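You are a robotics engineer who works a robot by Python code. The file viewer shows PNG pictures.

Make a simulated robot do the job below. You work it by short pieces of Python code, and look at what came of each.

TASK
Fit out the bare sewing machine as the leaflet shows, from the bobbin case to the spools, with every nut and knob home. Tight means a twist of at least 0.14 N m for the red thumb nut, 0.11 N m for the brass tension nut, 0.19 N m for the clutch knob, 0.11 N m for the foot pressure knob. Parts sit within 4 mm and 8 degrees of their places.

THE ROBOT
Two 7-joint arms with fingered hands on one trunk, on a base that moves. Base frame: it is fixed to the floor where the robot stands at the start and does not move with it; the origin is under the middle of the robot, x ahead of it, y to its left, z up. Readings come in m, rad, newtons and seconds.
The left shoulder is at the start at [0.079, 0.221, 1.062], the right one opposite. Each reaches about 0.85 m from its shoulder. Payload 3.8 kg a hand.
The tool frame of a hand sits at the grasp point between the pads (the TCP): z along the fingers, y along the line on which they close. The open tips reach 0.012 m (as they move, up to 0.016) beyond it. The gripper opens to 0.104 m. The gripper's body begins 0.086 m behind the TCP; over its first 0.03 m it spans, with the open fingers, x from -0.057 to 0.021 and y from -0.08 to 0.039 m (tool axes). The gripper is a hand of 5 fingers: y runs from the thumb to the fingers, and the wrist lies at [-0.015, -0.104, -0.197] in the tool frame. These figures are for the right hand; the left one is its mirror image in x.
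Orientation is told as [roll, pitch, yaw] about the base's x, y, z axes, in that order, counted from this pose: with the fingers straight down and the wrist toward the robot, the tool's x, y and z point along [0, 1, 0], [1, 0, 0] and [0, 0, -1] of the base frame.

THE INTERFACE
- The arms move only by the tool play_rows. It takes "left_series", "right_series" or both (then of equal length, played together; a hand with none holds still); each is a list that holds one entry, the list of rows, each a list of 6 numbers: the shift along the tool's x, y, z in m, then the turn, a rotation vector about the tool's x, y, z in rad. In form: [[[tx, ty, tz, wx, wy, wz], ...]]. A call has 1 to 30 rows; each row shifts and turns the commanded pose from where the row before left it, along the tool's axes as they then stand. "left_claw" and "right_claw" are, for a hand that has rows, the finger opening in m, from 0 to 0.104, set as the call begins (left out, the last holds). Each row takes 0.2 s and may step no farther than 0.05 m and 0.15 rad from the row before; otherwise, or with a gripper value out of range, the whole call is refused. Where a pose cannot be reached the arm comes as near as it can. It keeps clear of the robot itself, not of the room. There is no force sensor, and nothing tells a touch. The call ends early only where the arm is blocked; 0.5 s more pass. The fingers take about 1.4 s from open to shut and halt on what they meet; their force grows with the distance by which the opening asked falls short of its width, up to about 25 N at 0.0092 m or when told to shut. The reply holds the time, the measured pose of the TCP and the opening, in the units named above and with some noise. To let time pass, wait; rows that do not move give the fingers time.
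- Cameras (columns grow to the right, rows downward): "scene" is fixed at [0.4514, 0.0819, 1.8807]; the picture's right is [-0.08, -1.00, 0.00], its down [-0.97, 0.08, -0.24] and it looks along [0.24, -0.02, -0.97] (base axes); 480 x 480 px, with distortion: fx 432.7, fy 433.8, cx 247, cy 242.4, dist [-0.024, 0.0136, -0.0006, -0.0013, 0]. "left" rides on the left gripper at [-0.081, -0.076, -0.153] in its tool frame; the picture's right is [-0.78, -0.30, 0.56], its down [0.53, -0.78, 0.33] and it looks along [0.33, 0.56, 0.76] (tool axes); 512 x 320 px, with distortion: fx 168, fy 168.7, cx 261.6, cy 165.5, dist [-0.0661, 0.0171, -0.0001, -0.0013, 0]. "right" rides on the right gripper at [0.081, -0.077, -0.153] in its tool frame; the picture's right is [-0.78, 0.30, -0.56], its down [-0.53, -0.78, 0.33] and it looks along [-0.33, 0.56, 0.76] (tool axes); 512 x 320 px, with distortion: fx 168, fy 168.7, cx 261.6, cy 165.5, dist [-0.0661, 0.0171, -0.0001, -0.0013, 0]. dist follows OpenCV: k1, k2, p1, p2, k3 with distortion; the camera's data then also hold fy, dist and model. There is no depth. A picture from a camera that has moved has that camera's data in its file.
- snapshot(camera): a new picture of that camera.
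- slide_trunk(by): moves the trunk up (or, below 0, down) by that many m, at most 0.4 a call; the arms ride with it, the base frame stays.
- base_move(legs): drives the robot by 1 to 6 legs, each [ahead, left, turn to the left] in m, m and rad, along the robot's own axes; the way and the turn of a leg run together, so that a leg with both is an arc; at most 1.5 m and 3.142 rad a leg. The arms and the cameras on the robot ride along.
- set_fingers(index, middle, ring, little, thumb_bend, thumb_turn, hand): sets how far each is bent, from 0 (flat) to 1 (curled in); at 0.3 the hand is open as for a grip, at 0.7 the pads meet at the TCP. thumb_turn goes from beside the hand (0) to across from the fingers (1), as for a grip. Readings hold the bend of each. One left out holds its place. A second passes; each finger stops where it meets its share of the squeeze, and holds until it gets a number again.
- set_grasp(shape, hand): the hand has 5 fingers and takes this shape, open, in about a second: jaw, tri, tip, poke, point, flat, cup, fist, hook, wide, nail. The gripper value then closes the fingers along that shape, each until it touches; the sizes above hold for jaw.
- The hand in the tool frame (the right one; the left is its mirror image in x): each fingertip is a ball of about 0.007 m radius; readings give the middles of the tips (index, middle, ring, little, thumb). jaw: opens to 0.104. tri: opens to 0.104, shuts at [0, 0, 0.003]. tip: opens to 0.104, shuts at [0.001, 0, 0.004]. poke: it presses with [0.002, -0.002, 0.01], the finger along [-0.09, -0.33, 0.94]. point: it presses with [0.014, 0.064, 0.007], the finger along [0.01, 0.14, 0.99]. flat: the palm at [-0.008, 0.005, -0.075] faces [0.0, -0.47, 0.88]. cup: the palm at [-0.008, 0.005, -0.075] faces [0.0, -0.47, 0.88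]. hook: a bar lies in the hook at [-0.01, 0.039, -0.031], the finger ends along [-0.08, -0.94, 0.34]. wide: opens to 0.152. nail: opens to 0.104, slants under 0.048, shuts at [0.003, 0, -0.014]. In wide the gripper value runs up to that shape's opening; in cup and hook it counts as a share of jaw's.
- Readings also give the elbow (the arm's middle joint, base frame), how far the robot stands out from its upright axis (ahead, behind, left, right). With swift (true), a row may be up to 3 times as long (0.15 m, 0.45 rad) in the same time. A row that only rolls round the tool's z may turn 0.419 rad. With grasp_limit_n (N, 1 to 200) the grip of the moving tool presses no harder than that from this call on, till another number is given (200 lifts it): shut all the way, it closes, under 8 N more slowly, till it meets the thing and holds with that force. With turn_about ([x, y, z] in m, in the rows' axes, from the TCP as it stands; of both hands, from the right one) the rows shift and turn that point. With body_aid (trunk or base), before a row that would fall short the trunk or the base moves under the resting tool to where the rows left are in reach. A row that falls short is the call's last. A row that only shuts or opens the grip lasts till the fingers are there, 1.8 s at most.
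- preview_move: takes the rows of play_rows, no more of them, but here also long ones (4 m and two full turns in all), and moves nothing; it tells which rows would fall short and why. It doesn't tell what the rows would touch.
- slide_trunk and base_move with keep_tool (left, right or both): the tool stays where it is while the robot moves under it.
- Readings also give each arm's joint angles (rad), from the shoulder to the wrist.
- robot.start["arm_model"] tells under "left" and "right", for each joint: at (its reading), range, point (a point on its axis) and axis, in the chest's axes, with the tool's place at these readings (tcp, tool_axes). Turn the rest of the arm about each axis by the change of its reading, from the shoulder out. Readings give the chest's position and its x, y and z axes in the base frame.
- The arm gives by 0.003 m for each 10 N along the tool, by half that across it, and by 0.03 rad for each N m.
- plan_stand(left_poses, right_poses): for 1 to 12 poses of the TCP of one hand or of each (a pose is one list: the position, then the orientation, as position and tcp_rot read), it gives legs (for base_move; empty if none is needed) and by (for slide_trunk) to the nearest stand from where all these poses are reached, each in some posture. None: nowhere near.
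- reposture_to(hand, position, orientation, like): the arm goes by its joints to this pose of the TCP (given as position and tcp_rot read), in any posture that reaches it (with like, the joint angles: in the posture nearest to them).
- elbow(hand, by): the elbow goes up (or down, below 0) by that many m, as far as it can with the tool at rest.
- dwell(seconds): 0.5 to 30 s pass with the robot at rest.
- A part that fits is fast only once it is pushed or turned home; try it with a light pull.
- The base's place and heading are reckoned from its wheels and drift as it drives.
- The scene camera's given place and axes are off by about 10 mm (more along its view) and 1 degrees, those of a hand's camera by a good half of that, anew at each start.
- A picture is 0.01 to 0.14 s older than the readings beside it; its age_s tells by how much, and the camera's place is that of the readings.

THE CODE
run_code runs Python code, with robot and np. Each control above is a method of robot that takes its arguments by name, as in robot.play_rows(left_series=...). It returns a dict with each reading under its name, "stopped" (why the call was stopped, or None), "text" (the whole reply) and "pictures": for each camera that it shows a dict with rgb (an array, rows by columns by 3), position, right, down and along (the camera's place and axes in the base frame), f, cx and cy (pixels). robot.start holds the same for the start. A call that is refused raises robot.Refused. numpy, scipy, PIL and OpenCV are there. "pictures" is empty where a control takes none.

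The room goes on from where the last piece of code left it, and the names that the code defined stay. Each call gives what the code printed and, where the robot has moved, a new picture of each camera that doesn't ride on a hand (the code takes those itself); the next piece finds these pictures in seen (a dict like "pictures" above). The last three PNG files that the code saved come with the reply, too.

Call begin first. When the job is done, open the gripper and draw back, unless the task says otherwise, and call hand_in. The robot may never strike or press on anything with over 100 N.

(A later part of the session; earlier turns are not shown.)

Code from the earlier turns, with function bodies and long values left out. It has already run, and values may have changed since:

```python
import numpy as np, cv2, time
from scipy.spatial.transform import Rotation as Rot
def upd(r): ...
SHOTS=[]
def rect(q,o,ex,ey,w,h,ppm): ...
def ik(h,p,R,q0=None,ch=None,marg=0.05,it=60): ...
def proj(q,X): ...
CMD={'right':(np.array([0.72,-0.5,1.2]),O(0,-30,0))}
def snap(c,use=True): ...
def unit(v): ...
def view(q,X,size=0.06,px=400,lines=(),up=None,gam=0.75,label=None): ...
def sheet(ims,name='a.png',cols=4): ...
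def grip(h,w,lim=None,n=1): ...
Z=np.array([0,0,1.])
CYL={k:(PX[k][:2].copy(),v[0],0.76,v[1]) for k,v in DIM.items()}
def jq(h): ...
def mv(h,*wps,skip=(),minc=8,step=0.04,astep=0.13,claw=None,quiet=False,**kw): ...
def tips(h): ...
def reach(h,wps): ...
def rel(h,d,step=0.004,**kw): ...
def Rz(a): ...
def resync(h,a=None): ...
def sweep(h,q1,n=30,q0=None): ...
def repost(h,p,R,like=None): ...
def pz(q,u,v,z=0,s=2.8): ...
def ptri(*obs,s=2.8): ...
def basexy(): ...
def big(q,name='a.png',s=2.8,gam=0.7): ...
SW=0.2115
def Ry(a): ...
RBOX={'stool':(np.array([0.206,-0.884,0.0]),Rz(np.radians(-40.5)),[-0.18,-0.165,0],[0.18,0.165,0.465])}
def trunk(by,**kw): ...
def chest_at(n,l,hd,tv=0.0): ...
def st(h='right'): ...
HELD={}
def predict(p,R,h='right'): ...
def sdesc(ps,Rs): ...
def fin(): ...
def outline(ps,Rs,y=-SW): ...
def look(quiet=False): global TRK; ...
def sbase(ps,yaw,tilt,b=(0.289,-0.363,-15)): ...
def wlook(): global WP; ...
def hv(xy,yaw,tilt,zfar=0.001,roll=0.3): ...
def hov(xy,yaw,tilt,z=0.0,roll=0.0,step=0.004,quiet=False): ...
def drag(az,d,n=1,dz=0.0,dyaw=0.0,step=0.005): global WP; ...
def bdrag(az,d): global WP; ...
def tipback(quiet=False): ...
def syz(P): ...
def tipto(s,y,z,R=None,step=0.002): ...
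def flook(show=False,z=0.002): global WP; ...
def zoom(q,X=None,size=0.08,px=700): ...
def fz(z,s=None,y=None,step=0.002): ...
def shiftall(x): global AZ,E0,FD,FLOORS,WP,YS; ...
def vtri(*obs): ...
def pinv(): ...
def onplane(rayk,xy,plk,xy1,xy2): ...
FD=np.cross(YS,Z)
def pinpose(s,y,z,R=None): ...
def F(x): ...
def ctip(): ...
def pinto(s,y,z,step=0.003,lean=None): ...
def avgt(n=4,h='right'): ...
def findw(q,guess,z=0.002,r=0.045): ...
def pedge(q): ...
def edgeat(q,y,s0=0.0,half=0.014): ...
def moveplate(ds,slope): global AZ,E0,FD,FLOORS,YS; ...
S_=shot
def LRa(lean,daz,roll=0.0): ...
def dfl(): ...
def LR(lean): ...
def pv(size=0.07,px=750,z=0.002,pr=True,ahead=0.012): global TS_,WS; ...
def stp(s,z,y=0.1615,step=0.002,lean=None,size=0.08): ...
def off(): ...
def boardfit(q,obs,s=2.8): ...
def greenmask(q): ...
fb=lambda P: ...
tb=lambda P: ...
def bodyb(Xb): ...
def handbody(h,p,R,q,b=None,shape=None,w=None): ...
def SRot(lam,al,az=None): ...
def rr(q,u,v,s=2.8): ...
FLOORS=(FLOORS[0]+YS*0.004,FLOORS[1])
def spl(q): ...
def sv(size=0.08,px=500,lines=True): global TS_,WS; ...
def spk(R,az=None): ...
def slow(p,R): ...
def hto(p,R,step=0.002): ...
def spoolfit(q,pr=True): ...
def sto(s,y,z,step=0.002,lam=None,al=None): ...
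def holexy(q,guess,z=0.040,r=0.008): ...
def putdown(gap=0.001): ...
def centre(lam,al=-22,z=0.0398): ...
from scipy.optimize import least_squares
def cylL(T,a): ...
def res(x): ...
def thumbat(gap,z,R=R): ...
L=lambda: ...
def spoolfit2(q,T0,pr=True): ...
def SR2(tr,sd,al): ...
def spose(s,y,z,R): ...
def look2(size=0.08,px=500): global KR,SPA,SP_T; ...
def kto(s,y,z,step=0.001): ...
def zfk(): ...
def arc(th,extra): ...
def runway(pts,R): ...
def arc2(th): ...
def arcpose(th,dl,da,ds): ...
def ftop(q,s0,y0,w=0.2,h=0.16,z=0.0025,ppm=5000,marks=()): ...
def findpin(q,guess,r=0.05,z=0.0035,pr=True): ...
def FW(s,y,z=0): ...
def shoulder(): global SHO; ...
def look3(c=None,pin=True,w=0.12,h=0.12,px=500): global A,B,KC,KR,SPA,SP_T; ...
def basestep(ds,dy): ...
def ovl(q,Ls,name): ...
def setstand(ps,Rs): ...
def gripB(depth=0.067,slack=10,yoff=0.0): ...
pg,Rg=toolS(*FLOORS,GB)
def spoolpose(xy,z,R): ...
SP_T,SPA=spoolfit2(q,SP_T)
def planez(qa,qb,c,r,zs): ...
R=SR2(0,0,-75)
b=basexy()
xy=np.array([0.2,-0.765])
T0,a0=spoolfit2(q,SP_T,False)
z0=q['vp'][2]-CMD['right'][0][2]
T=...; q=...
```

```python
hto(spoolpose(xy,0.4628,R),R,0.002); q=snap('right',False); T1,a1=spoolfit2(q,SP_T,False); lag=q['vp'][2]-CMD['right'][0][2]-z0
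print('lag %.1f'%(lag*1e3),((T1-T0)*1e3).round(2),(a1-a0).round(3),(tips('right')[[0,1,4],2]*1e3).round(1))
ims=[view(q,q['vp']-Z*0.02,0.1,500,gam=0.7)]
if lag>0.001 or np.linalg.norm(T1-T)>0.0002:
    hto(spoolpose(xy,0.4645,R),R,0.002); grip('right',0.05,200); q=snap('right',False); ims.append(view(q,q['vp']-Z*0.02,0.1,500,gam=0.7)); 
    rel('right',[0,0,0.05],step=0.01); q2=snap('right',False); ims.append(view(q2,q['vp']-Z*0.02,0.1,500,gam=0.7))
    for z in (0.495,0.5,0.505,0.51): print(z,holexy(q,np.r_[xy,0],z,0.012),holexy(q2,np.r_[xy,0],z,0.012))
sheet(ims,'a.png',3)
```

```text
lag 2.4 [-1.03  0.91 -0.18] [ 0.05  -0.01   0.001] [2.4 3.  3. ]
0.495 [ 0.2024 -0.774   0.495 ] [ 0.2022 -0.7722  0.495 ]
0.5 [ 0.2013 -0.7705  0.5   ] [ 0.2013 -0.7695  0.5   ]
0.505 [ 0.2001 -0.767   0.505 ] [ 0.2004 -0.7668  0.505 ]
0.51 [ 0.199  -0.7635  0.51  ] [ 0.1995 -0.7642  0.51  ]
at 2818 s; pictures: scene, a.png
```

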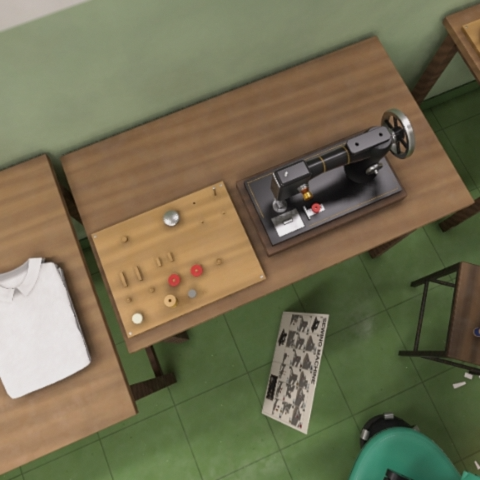

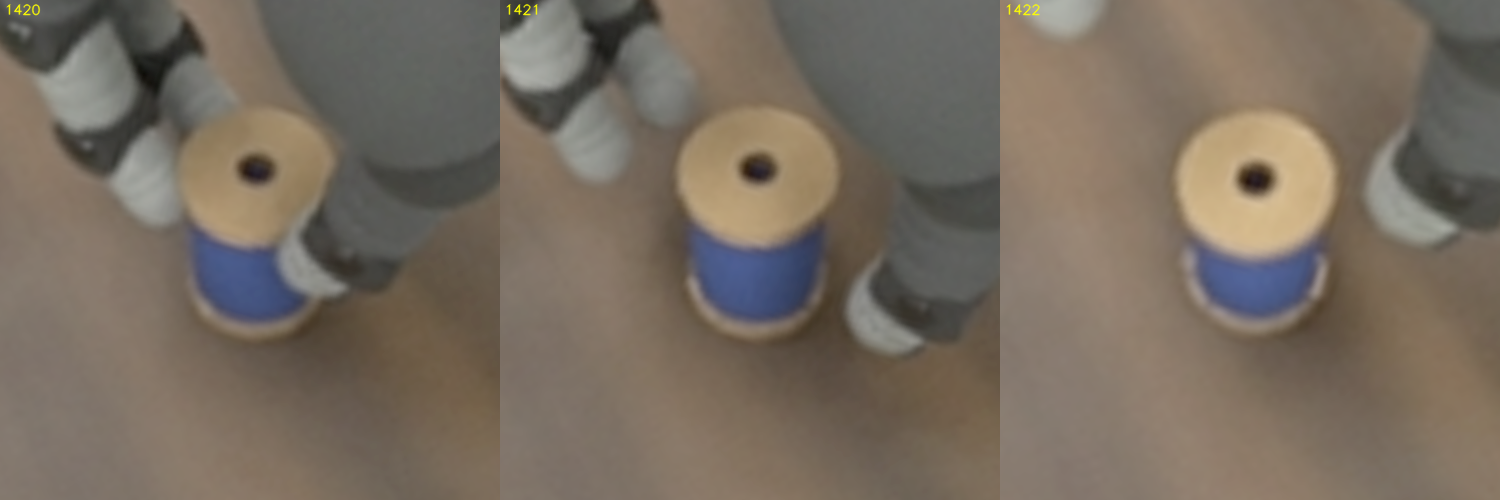

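```python
RBOX['stool']=(np.array([0.197,-0.867,0]),RBOX['stool'][1],[-0.164,-0.164,0],[0.164,0.164,0.467]); BLUES=np.array([0.2002,-0.7665,0.506]); CYL['blueS']=(BLUES[:2],0.0145,0.466,0.506)
upd(robot.set_grasp(shape='jaw',hand='right')); grip('right',0.034,200)
R=CMD['right'][1]; mv('right',(CMD['right'][0]+[0.02,0.1,0.10],R),step=0.03); st('right')
UPS=FLOORS[1]@np.array([-0.5,0,0.866])
for dz in (0.25,0.32):
  p1=pg+Z*dz+FD*0.05
  for q0 in ([0.8,0.3,0,1.4,-0.4,0.5,0.4],[0.6,0.9,-0.8,1.4,0.3,0.5,0.4],[0.8,1.3,-1.2,1.6,0.3,0.5,0.8]):
    q1,e=ik('right',p1,Rg,q0); print(dz,p1.round(3),q1.round(2),round(e,4),sweep('right',q1))
```

```text
Traceback (most recent call last):
  File "code628", line 3, in <module>
    R=CMD['right'][1]; mv('right',(CMD['right'][0]+[0.02,0.1,0.10],R),step=0.03); st('right')
                       ~~^^^^^^^^^^^^^^^^^^^^^^^^^^^^^^^^^^^^^^^^^^^^^^^^^^^^^^^
  File "code37", line 28, in mv
    if not t.startswith('every row'): raise RuntimeError(t[:600])
                                      ^^^^^^^^^^^^^^^^^^^^^^^^^^^
RuntimeError: right hand would fall short: row 2, 3 (row 2: joint 2, 7 at its end (1 is at the shoulder); short by 0.016 m and 0.0 rad; another posture of the arm reaches the last pose; with body_aid the robot looks for a place from which the rows are in reach)
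right fingertips at the last pose, as now bent (base frame): [[0.427, -0.576, 0.65], [0.425, -0.593, 0.65], [0.423, -0.609, 0.654], [0.424, -0.624, 0.666], [0.379, -0.576, 0.652]]
at 2820 s; pictures: scene
```

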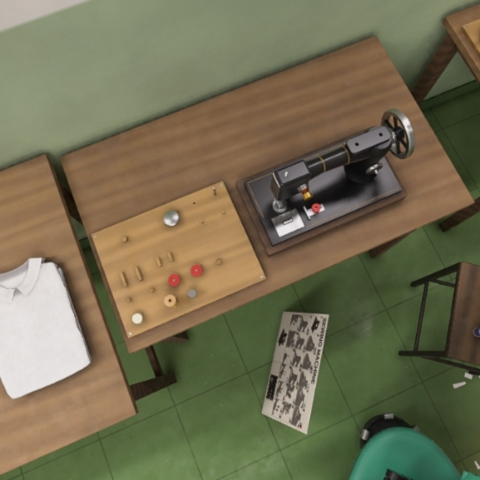

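```python
trunk(0.12); st('right')
UPS=FLOORS[1]@np.array([-0.5,0,0.866])
for dz in (0.35,0.45):
  p1=pg+Z*dz+FD*0.05
  for q0 in ([0.8,0.3,0,1.4,-0.4,0.5,0.4],[0.6,0.9,-0.8,1.4,0.3,0.5,0.4],[0.8,1.3,-1.2,1.6,0.3,0.5,0.8]):
    q1,e=ik('right',p1,Rg,q0); print(dz,p1.round(3),q1.round(2),round(e,4),sweep('right',q1))
```

```text
trunk (np.float64(0.0413), np.float64(1.0718), np.float64(14.04)) [-0.151, 0.306] stands [0.669, 0.364, 0.388, 0.695]
[ 0.202 -0.762  0.675] [  0.2   0.7 -22.9] [ 1.4   2.46 -2.17  2.04  0.24 -0.36  1.74] elb [-0.1  -0.75  1.13] [(156, 'blueS', 'mid'), (195, 'stool', 'mid')] 1.0718
0.35 [ 0.324 -0.209  0.555] [ 0.07  0.47 -0.17  1.4  -0.28  0.19  0.7 ] 0.0001 ((109.0, 'table', 'little', 0.38), 400.5)
0.35 [ 0.324 -0.209  0.555] [ 0.11  0.62 -0.36  1.4   0.58  0.21  0.01] 0.0 ((121.8, 'table', 'little', 0.41), 404.6)
0.35 [ 0.324 -0.209  0.555] [ 0.19  0.75 -0.56  1.4   1.07  0.3  -0.33] 0.0 ((134.8, 'table', 'little', 0.41), 404.5)
0.45 [ 0.324 -0.209  0.655] [-0.04  0.7  -0.16  1.79 -0.18 -0.07  0.81] 0.0 ((141.1, 'table', 'little', 0.34), 395.5)
0.45 [ 0.324 -0.209  0.655] [-0.05  0.63 -0.1   1.79  0.58 -0.09 -0.01] 0.0 ((147.8, 'table', 'little', 0.34), 391.3)
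0.45 [ 0.324 -0.209  0.655] [-0.06  0.49  0.    1.79  1.09 -0.19 -0.64] 0.0 ((150.7, 'table', 'little', 0.31), 378.3)
at 2823 s; pictures: scene
```

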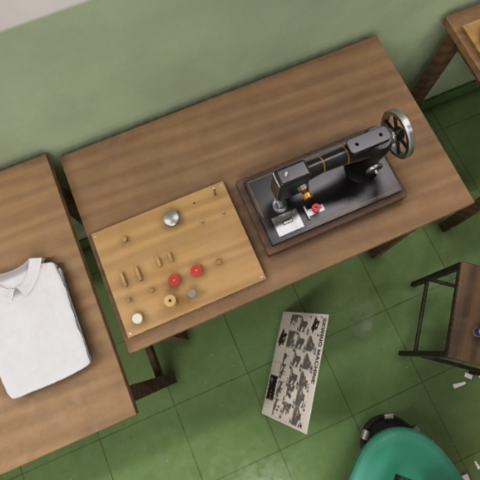

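```python
p1=pg+Z*0.45+FD*0.05; q1,e=ik('right',p1,Rg,[0.8,0.3,0,1.4,-0.4,0.5,0.4])
r=repost('right',p1,Rg,q1); CMD['right']=(p1,Rg); st('right')
trunk(-0.15); st('right'); st('left')
pre=pg+UPS*0.11
mv('right',(pre+Z*0.03,Rg),step=0.025); st('right')
q=snap('right',False); print(resync('right',q))
def standL(ps,Rs):
    f=lambda *v:[ps+Rs@np.array(x) for x in v]
    return [f([-0.188,SW,0.003],[-0.188,-SW,0.003],[0,-SW,0.003],[0,SW,0.003],[-0.188,SW,0.003]),f([0,SW,0.003],[-0.15,SW,0.26],[-0.15,-SW,0.26],[0,-SW,0.003]),f([-0.177,0.127,0.003],[-0.116,0.127,0.21]),f([-0.177,-0.127,0.003],[-0.116,-0.127,0.21])]
ovl(q,standL(*FLOORS),'a.png'); print(SW)
```

```text
[ 0.325 -0.21   0.654] [  0.3 -38.3  51.8] [-0.04  0.7  -0.16  1.79 -0.22 -0.07  0.86] elb [ 0.01 -0.63  0.84] [(198, 'table', 'little'), (217, 'apron', 'little')] 1.0714
trunk (np.float64(0.1197), np.float64(0.8907), np.float64(30.74)) [-0.001, 0.456] stands [0.664, 0.364, 0.473, 0.481]
[ 0.323 -0.21   0.506] [ -0.1 -38.   52. ] [-0.11  0.68  0.1   2.11  0.15 -0.12  0.46] elb [ 0.01 -0.63  0.67] [(177, 'stool', 'arm'), (209, 'blueS', 'arm')] 0.8907
[-0.065  0.093  0.539] [-113.4   72.5  -46.5] [ 1.11  0.72 -0.75  1.25  1.81 -2.01  0.75] elb [-0.3   0.15  0.69] [(322, 'side', 'cam'), (372, 'sheet', 'index')] 0.8907
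mv right (58.6, 'sheet', 'thumb') (406.2, 'cam', 'index')
[ 0.26  -0.292  0.329] [ -0.1 -38.   52. ] [-0.14  0.46 -0.01  1.57  0.    0.46  0.36] elb [-0.04 -0.61  0.65] [(59, 'sheet', 'thumb'), (117, 'stool', 'arm')] 0.8905
(array([ 0.3,  0.5, -0.5]), array([ 0.0006,  0.0005, -0.0003]))
0.2115
at 2831 s; pictures: scene, a.png
```

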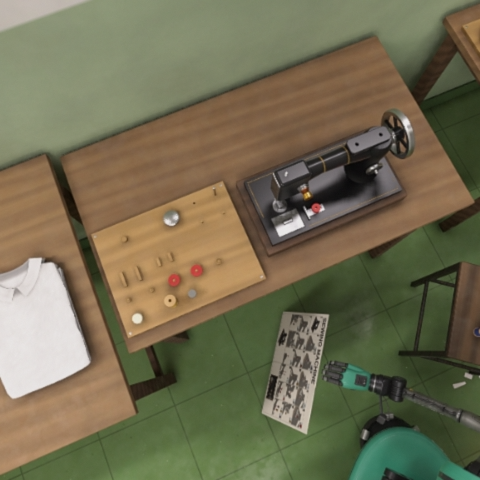

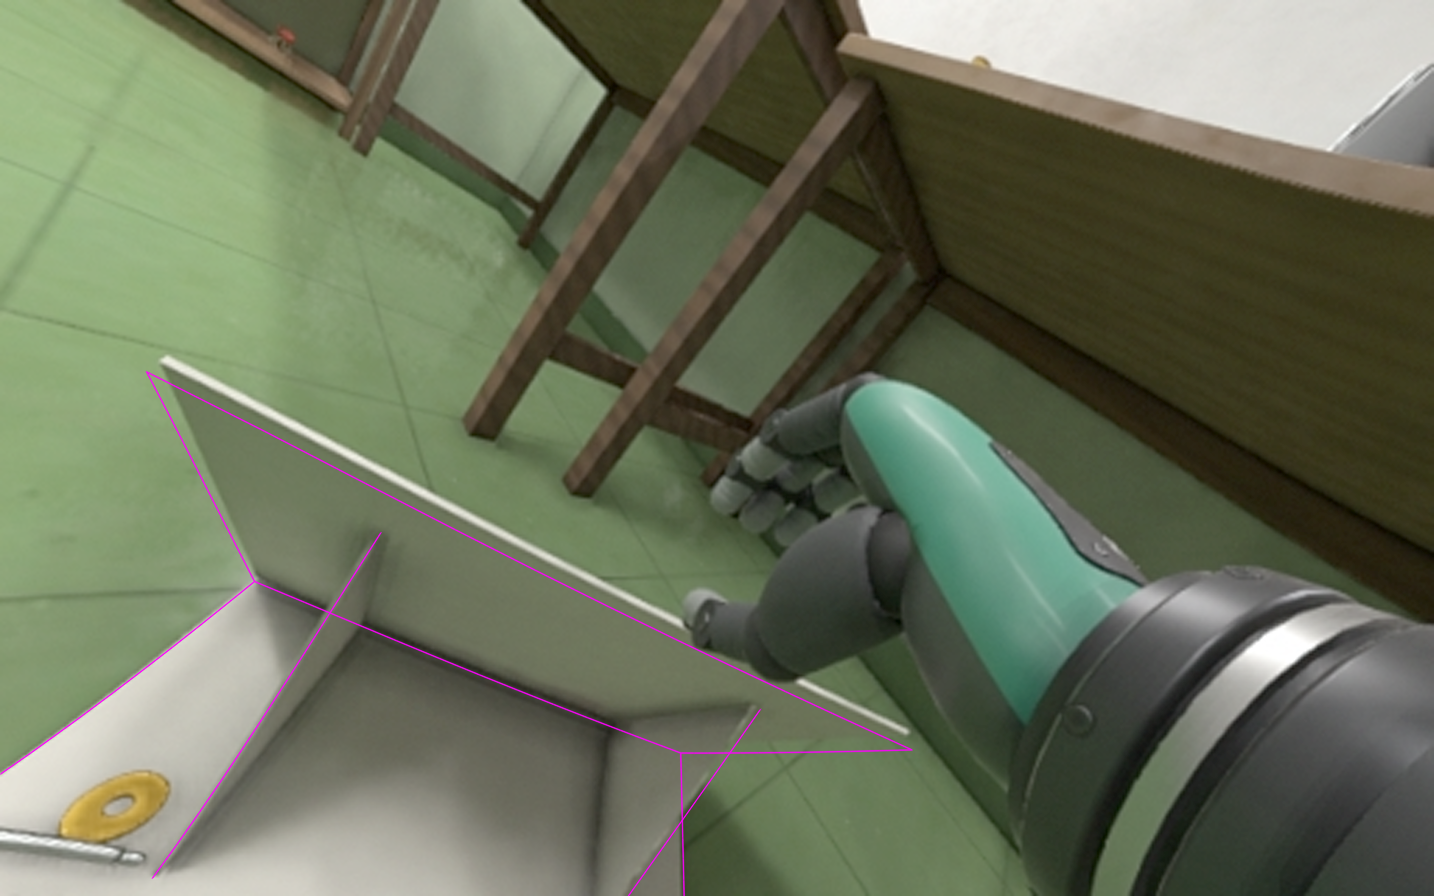

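```python
for z in (0.255,0.26,0.265,0.27):
    a_,b_=syz(pz(q,165,358,z)),syz(pz(q,908,731,z)); print(z,(a_*1e3).round(1),(b_*1e3).round(1),round(np.linalg.norm(a_-b_),4),[(syz(pz(q,u,v,z))*1e3).round(1) for u,v in((400,481),(660,611))])
print((syz(pz(q,253,581,0.003))*1e3).round(1),(syz(pz(q,168,866,0.003))*1e3).round(1),(syz(pz(q,118,805,0.0057))*1e3).round(1),(syz(pz(q,143,856,0.0055))*1e3).round(1))
ql=snap('left',False); ovl(ql,standL(*FLOORS),'a.png')
```

```text
0.255 [ 53.8 219.8 255. ] [  58.8 -229.5  255. ] 0.4493 [array([ 54.1, 127.3, 255. ]), array([ 57.3, -13.4, 255. ])]
0.26 [ 47.3 215.4 260. ] [  52.1 -219.   260. ] 0.4345 [array([ 47.5, 125.9, 260. ]), array([ 50.7, -10.1, 260. ])]
0.265 [ 40.7 211.1 265. ] [  45.4 -208.6  265. ] 0.4197 [array([ 41. , 124.6, 265. ]), array([ 44. ,  -6.8, 265. ])]
0.27 [ 34.2 206.7 270. ] [  38.7 -198.2  270. ] 0.4049 [array([ 34.4, 123.3, 270. ]), array([ 37.4,  -3.5, 270. ])]
[185.6 212.    3. ] [ 13.9 124.9   3. ] [ 32.8 163.1   5.7] [ 15.3 136.9   5.5]
at 2831 s; pictures: a.png
```

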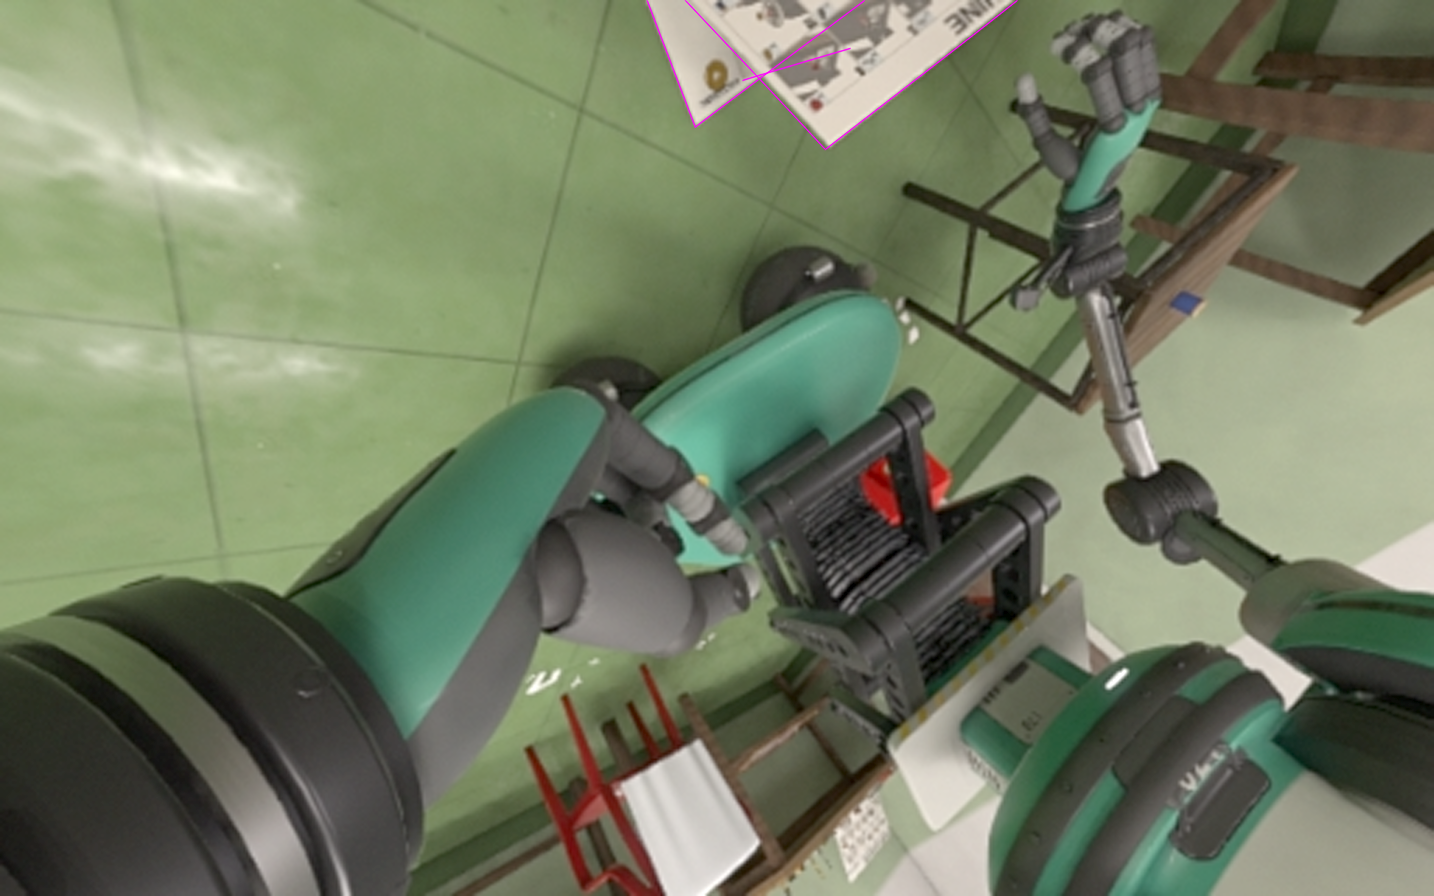

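```python
ps0=FW(0.1905,0,0); Rs0=Rz(np.radians(0.6))@FLOORS[1]; FLOORS=(ps0,Rs0); setstand(*FLOORS)
Rg=Rs0@gripB(0.067,8)[1]; pg=FW(0.0772,0.004,0.2053)-Rg[:,2]*0.0035; DN=unit(FD*0.144-Z*0.261)
mv('right',(pg-DN*0.10,Rg),step=0.02,minc=5); q=snap('right',False); ovl(q,standL(*FLOORS),'a.png')
mv('right',(pg-DN*0.04,Rg),step=0.012,minc=-5); q=snap('right',False); print((q['vp']-CMD['right'][0])*1e3); ovl(q,standL(*FLOORS),'b.png'); st('right')
```

```text
mv right (27.0, 'sheet', 'thumb') (466.3, 'cam', 'index')
mv right (7.7, 'sheet', 'thumb') (468.9, 'cam', 'index')
[-0.5027 -0.8163  0.4071]
[ 0.286 -0.26   0.243] [ -0.1 -38.   52.5] [ 0.24  0.37 -0.16  1.02 -0.04  0.65  0.34] elb [ 0.01 -0.53  0.6 ] [(-6, 'sheet', 'thumb'), (94, 'gus2', 'little')] 0.8903
at 2833 s; pictures: scene, a.png, b.png
```

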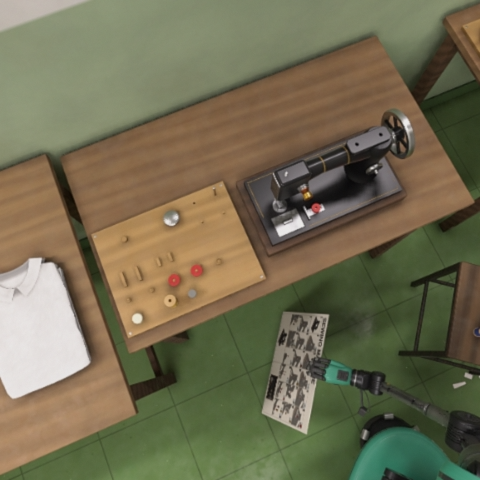

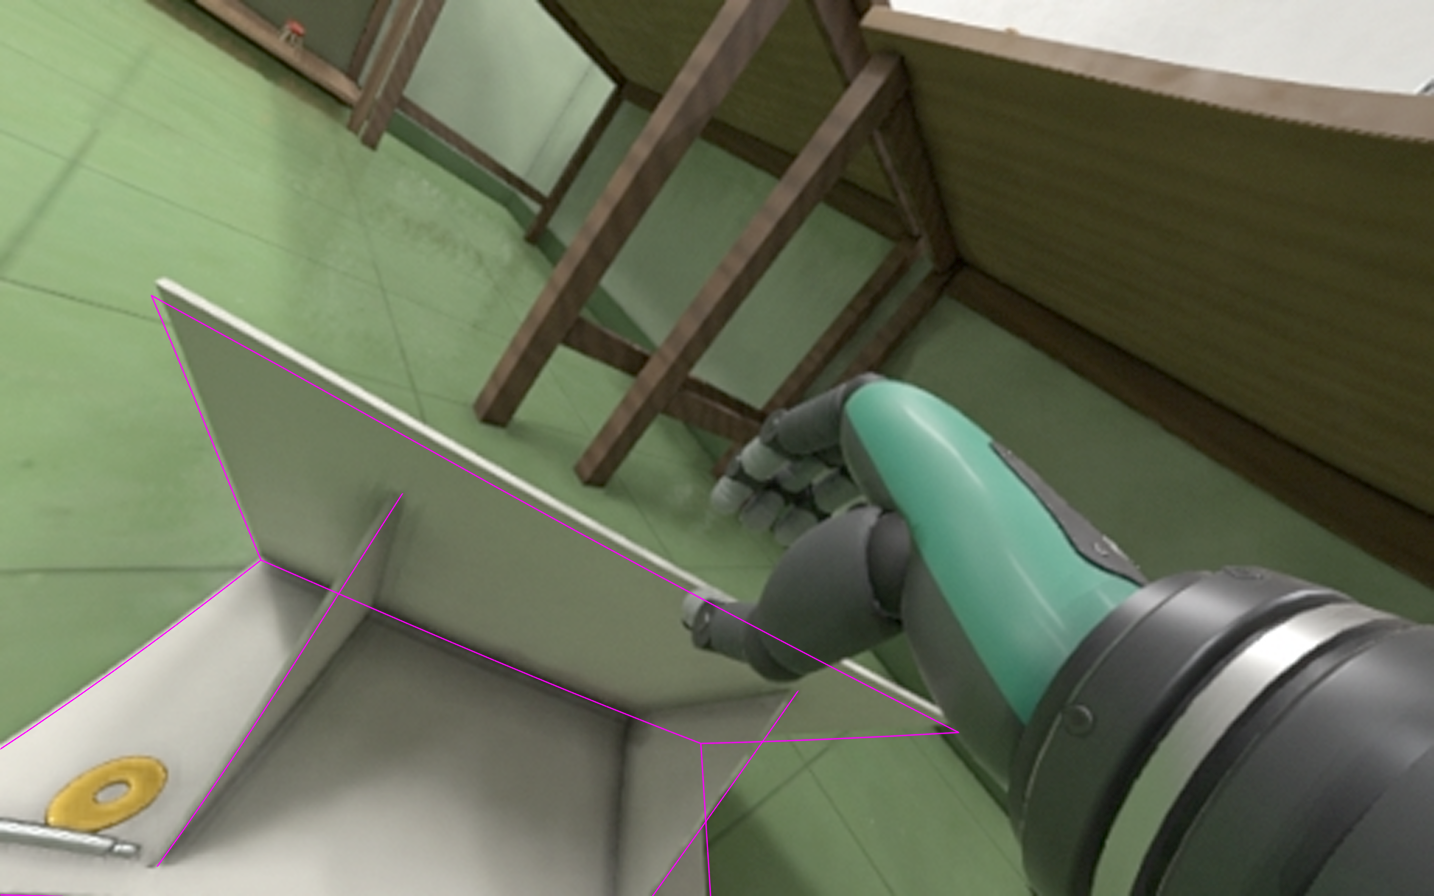

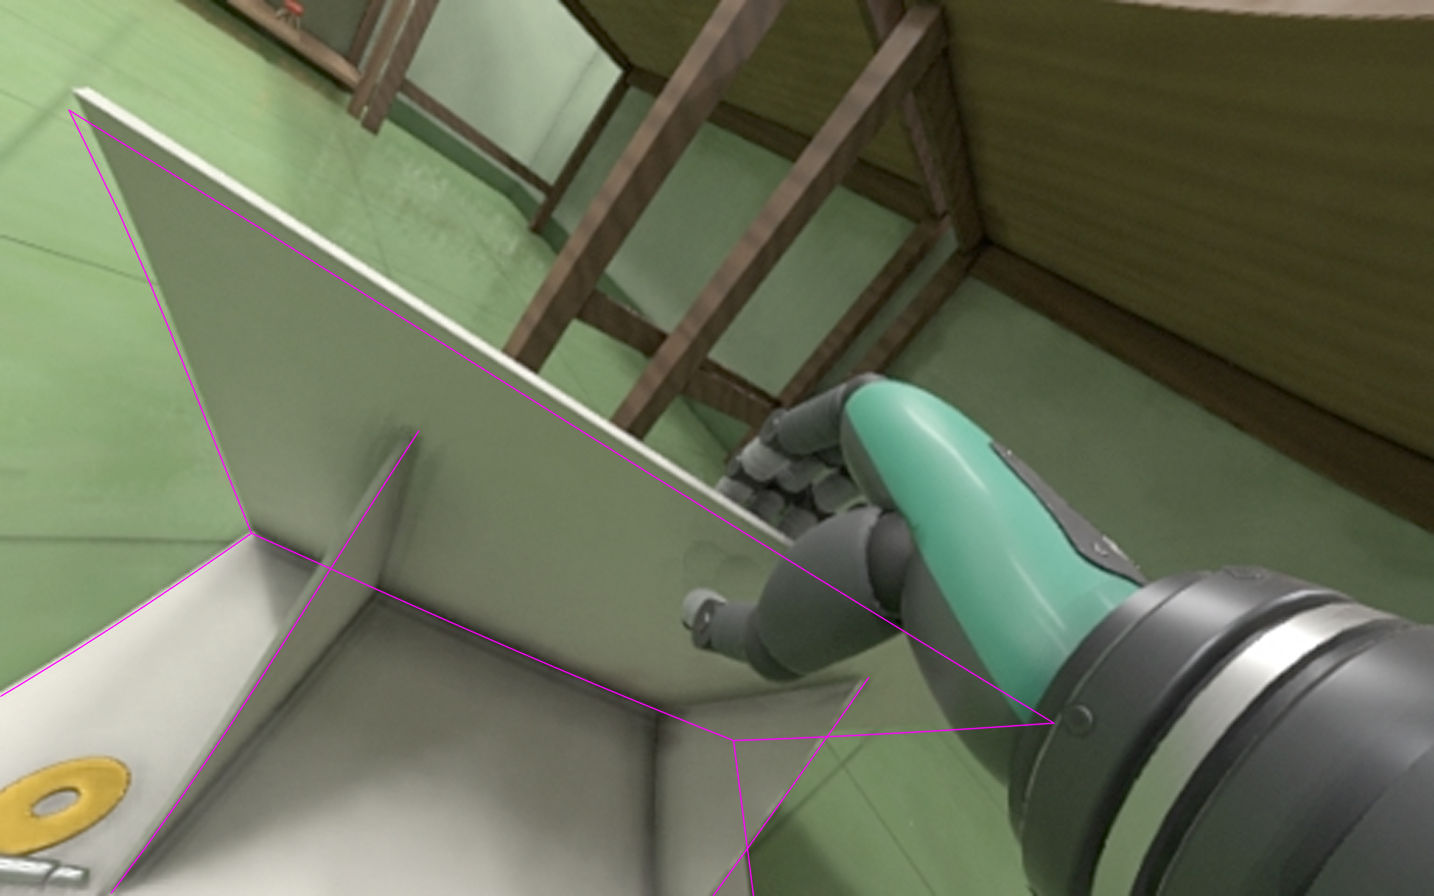

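```python
q3_=q; q2_=SHOTS[q['id']-1]; q1_=[s for s in SHOTS[-6:] if s['cam']=='right'][-3]; print(q1_['id'],q2_['id'],q3_['id'])
C=ptri((q1_,165,358),(q2_,163,283),(q3_,81,93)); print(syz(C)*1e3, [(syz(pz(q3_,u,v,C[2]))*1e3).round(1) for u,v in((400,288),(740,510))])
mv('right',(pg,Rg),step=0.008,minc=-10); q=snap('right',False); print((q['vp']-pg)*1e3); st('right'); big(q,'a.png');
```

```text
1423 1425 1426
[ 42.5624 211.9586 263.3682] [array([ 48.7, 143. , 263.4]), array([ 48.4,  14.4, 263.4])]
mv right (8.4, 'sheet', 'thumb') (473.9, 'cam', 'index')
[-1.0819  0.4767 -0.1616]
[ 0.296 -0.242  0.208] [ -0.1 -38.   52.5] [ 0.46  0.3  -0.21  0.65 -0.08  0.81  0.32] elb [ 0.04 -0.47  0.59] [(-5, 'sheet', 'thumb'), (82, 'gus2', 'little')] 0.8903
at 2835 s; pictures: scene, a.png
```

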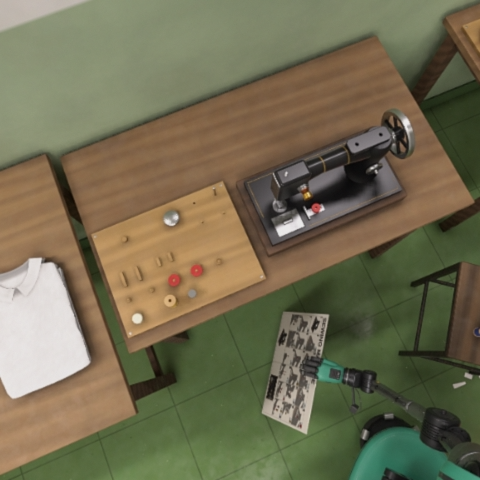

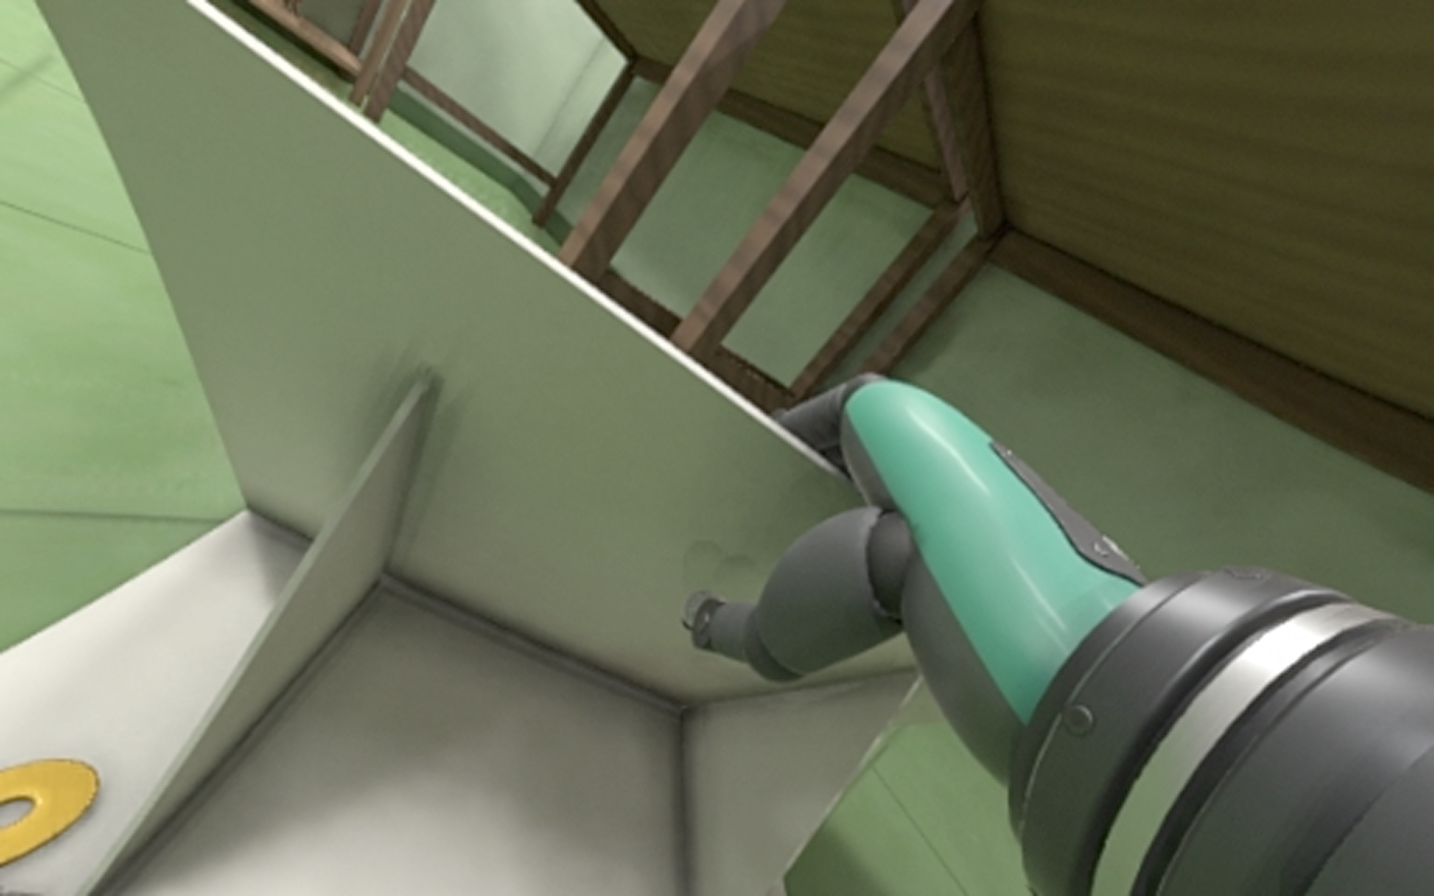

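```python
QREF=q; FUV=np.array([(247,510),(384,577),(683,712),(96,786),(428,372),(306,548)],float)
FZ=[0.003,0.003,0.003,0.0057,None,None]
FUV=FUV[:4]; FP3=np.array([pz(q,u,v,z) for (u,v),z in zip(FUV,FZ)]); print((np.array([syz(x) for x in FP3])*1e3).round(1))
FST=(FP3-FLOORS[0])@FLOORS[1]
def gray(q): g=cv2.resize(q['rgb'],None,fx=2.8,fy=2.8,interpolation=cv2.INTER_CUBIC).astype(np.float32).sum(2); g=np.log(g+10); return cv2.copyMakeBorder(cv2.GaussianBlur(g,(0,0),1.5)-cv2.GaussianBlur(g,(0,0),14),120,120,120,120,cv2.BORDER_CONSTANT,value=0)
GREF=gray(QREF)
def rear(q=None,pr=True):
    "stand pose from the three inner corners, turning about the grip"
    q=q or snap('right',False); G=gray(q); p,R=q['vp'],q['vR']; ps,Rs=p+R@HELD['p'],R@HELD['R']; uv0=(proj(q,ps+FST@Rs.T)+0.5)*2.8-0.5; obs=[]; sc=[]
    for (u,v),(a,b) in zip(FUV.astype(int),np.round(uv0).astype(int)):
        T=GREF[v+120-36:v+120+37,u+120-36:u+120+37]; a=int(np.clip(a,0,1430)); b=int(np.clip(b,0,890)); M=cv2.matchTemplate(G[b+120-100:b+120+101,a+120-100:a+120+101],T,cv2.TM_CCOEFF_NORMED); j,i=np.unravel_index(M.argmax(),M.shape); obs.append((a+i-64,b+j-64)); sc.append(M.max())
    obs=np.array(obs,float); w=(np.array(sc)>0.5)*1.0; w[3]=0; piv=p+R@[0,0,0.0035]
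    def P(x): Rd=Rot.from_rotvec(x[:3]).as_matrix(); return piv+x[3:]+Rd@(ps-piv),Rd@Rs
    def F(x): a,B=P(x); return np.r_[((((proj(q,a+FST@B.T)+0.5)*2.8-0.5)-obs)*w[:,None]).ravel()/1.5,x[3:]/0.001,x[:3]/0.2]
    s=least_squares(F,np.zeros(6),x_scale=0.001); ps,Rs=P(s.x); res=((proj(q,ps+FST@Rs.T)+0.5)*2.8-0.5)-obs
    if w.sum()>=2: HELD.update(p=R.T@(ps-p),R=R.T@Rs)
    g=HELD['R'].T@(np.array([0,0,0.0035])-HELD['p']); up=HELD['R']@[-0.5,0,0.866]
    if pr: print(q['id'],'sc',np.round(sc,2),'res',np.abs(res).max(1).round(1),'depth %.1f slack %.1f'%((0.3-g@[-0.5,0,0.866])*1e3,np.degrees(np.arctan2(up[1],-up[2]))),sdesc(ps,Rs))
    return q,ps,Rs
HELD.update(p=q['vR'].T@(FLOORS[0]-q['vp']),R=q['vR'].T@FLOORS[1])
rear(); rel('right',FD*0.0015); grip('right',0.012,200); rear(); grip('right',0.0,200); fin(); q,ps,Rs=rear()
def lview(ps,Rs,size=0.14):
    ql=snap('left',False); X=ps+Rs@[-0.165,0.165,0.004]; return view(ql,X,size,450,gam=0.7)
sheet([cv2.resize(big(q,None),(720,450)),np.pad(lview(ps,Rs),((0,0),(0,270),(0,0)))],'a.png',2)
```

```text
[[ 189.8  211.8    3. ]
 [ 187.8  124.5    3. ]
 [ 186.5 -123.5    3. ]
 [  43.6  150.9    5.7]]
1428 sc [1. 1. 1. 1.] res [0. 0. 0. 0.] depth 65.6 slack 7.9 ps [ 0.372  -0.1543  0.    ] yaw 52.5 fwd-tilt 0.00 roll 0.00 corners z [-0.  0.  0.  0.]
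1429 sc [0.99 0.96 0.98 0.97] res [0.3 0.7 0.2 2. ] depth 65.6 slack 8.2 ps [ 0.3721 -0.1542 -0.0009] yaw 52.7 fwd-tilt 0.35 roll 0.13 corners z [-1.4 -0.5 -0.2  0.7]
  w 0.0001 tips y [ 4.8  4.5  4.6  5.9 -6.4] z [  2.4   3.6   1.4 -10.9   2.3]
1430 sc [0.99 0.98 0.96 0.93] res [0.2 0.6 0.7 1.8] depth 65.8 slack 8.3 ps [ 0.3718 -0.1551 -0.0011] yaw 52.4 fwd-tilt 0.46 roll 0.21 corners z [-1.9 -0.3 -0.4  1.2]
at 2838 s; pictures: scene, a.png
```

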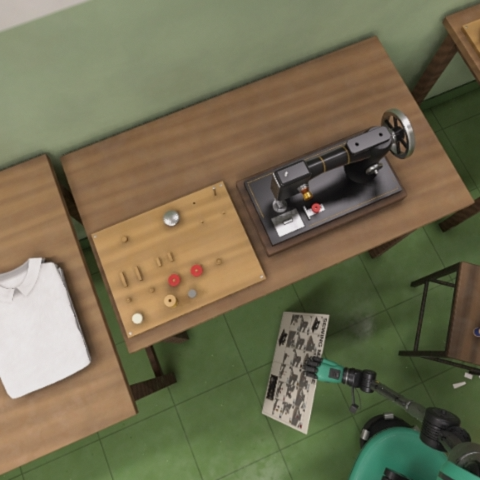

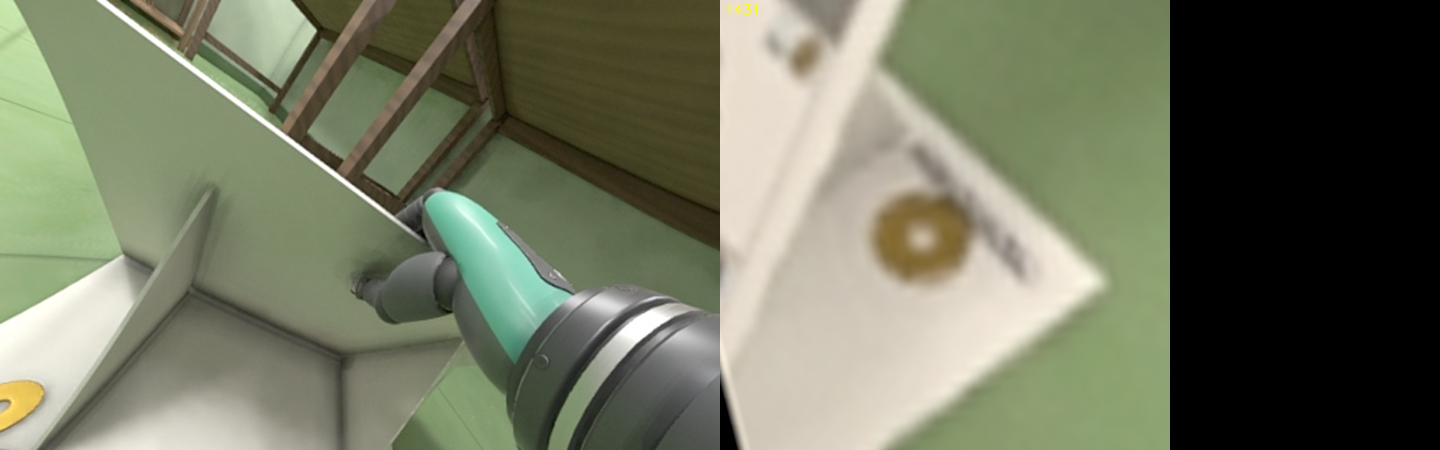

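```python
setstand(None,None); ims=[]
p,R=CMD['right']; Rt=Rot.from_rotvec(Rs[:,1]*np.radians(4)).as_matrix(); p1=ps*[1,1,0]+Rt@(p-ps*[1,1,0])
hto(p1,R,0.002); q,ps,Rs=rear()
for k in range(3):
    rel('right',Z*0.007,step=0.002); q,ps,Rs=rear()
    if np.degrees(np.arcsin(-Rs[2,0]))>11: break
ims.append(lview(ps,Rs)); upd(robot.dwell(seconds=1.5)); q,ps,Rs=rear(); ims.append(lview(ps,Rs)); ims.append(cv2.resize(big(q,None),(720,450))[:,:450])
sheet(ims,'a.png',3)
```

```text
1432 sc [0.76 0.75 0.95 0.74] res [ 1.1  1.3  0.7 11.8] depth 66.2 slack 10.4 ps [ 0.3833 -0.1558  0.0025] yaw 45.8 fwd-tilt 2.50 roll 1.01 corners z [-1.2  6.2  7.1 14.5]
1433 sc [0.46 0.71 0.84 0.7 ] res [1.8 0.2 0.3 7.3] depth 66.3 slack 12.6 ps [ 0.3804 -0.1637  0.0064] yaw 40.9 fwd-tilt 4.63 roll 2.26 corners z [-1.9 14.7 13.4 30.1]
1434 sc [0.52 0.71 0.85 0.57] res [ 1.1  1.7  0.5 12.6] depth 66.3 slack 12.1 ps [ 0.3818 -0.1628  0.0145] yaw 42.8 fwd-tilt 4.09 roll 1.12 corners z [10.4 18.6 23.9 32.2]
1435 sc [0.47 0.69 0.8  0.58] res [3.7 0.  0.  5.1] depth 66.3 slack 12.7 ps [ 0.379  -0.1635  0.0206] yaw 42.3 fwd-tilt 4.71 roll 1.66 corners z [14.4 26.7 30.  42.3]
1437 sc [0.47 0.69 0.86 0.59] res [3.9 0.1 0.1 8.4] depth 66.4 slack 12.3 ps [ 0.3816 -0.1631  0.0217] yaw 41.7 fwd-tilt 4.14 roll 1.48 corners z [16.2 27.1 29.9 40.9]
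at 2845 s; pictures: scene, a.png
```

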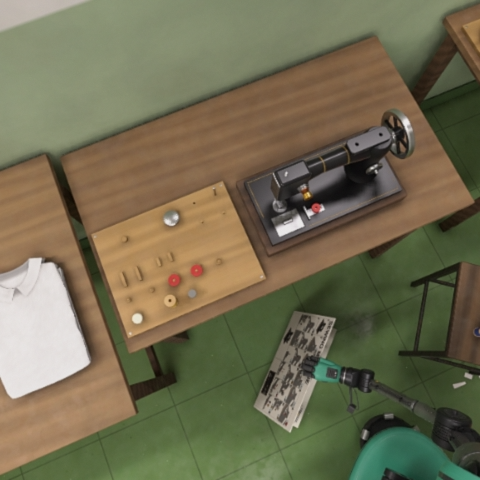

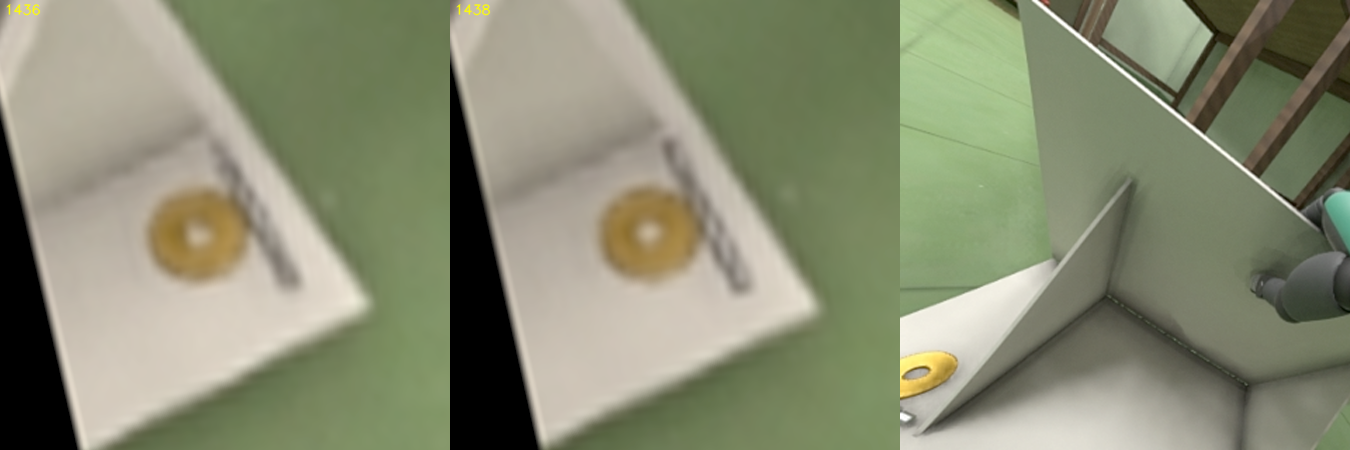

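```python
def pview(ps,Rs,ql=None,px=450):
    ql=ql or snap('left',False); o_=ps+Rs@[-0.11,0.22,0.005]; im=rect(ql,o_,-Rs[:,1],-Rs[:,0],0.10+1e-9,0.10+1e-9,px/0.1); im=np.ascontiguousarray((255*(im/255.)**0.8).astype(np.uint8)); cv2.putText(im,str(ql['id']),(4,14),0,0.45,(255,0,0),1); return im
ims=[pview(ps,Rs,S_(1436)),pview(ps,Rs,S_(1438))]
for k in range(2):
    upd(robot.dwell(seconds=2)); q,ps,Rs=rear(); ims.append(pview(ps,Rs))
sheet(ims,'a.png',4); ovl(q,standL(ps,Rs),'b.png')
```

```text
1439 sc [0.54 0.72 0.81 0.6 ] res [ 1.8  2.   0.8 11.5] depth 66.1 slack 11.2 ps [ 0.3885 -0.1636  0.0237] yaw 42.8 fwd-tilt 2.90 roll -0.48 corners z [25.4 21.9 35.1 31.5]
1441 sc [0.5  0.74 0.83 0.6 ] res [ 1.7  2.2  0.5 13.8] depth 66.0 slack 11.4 ps [ 0.3879 -0.164   0.0232] yaw 42.9 fwd-tilt 3.12 roll -0.51 corners z [25.1 21.4 35.4 31.7]
at 2849 s; pictures: scene, a.png, b.png
```

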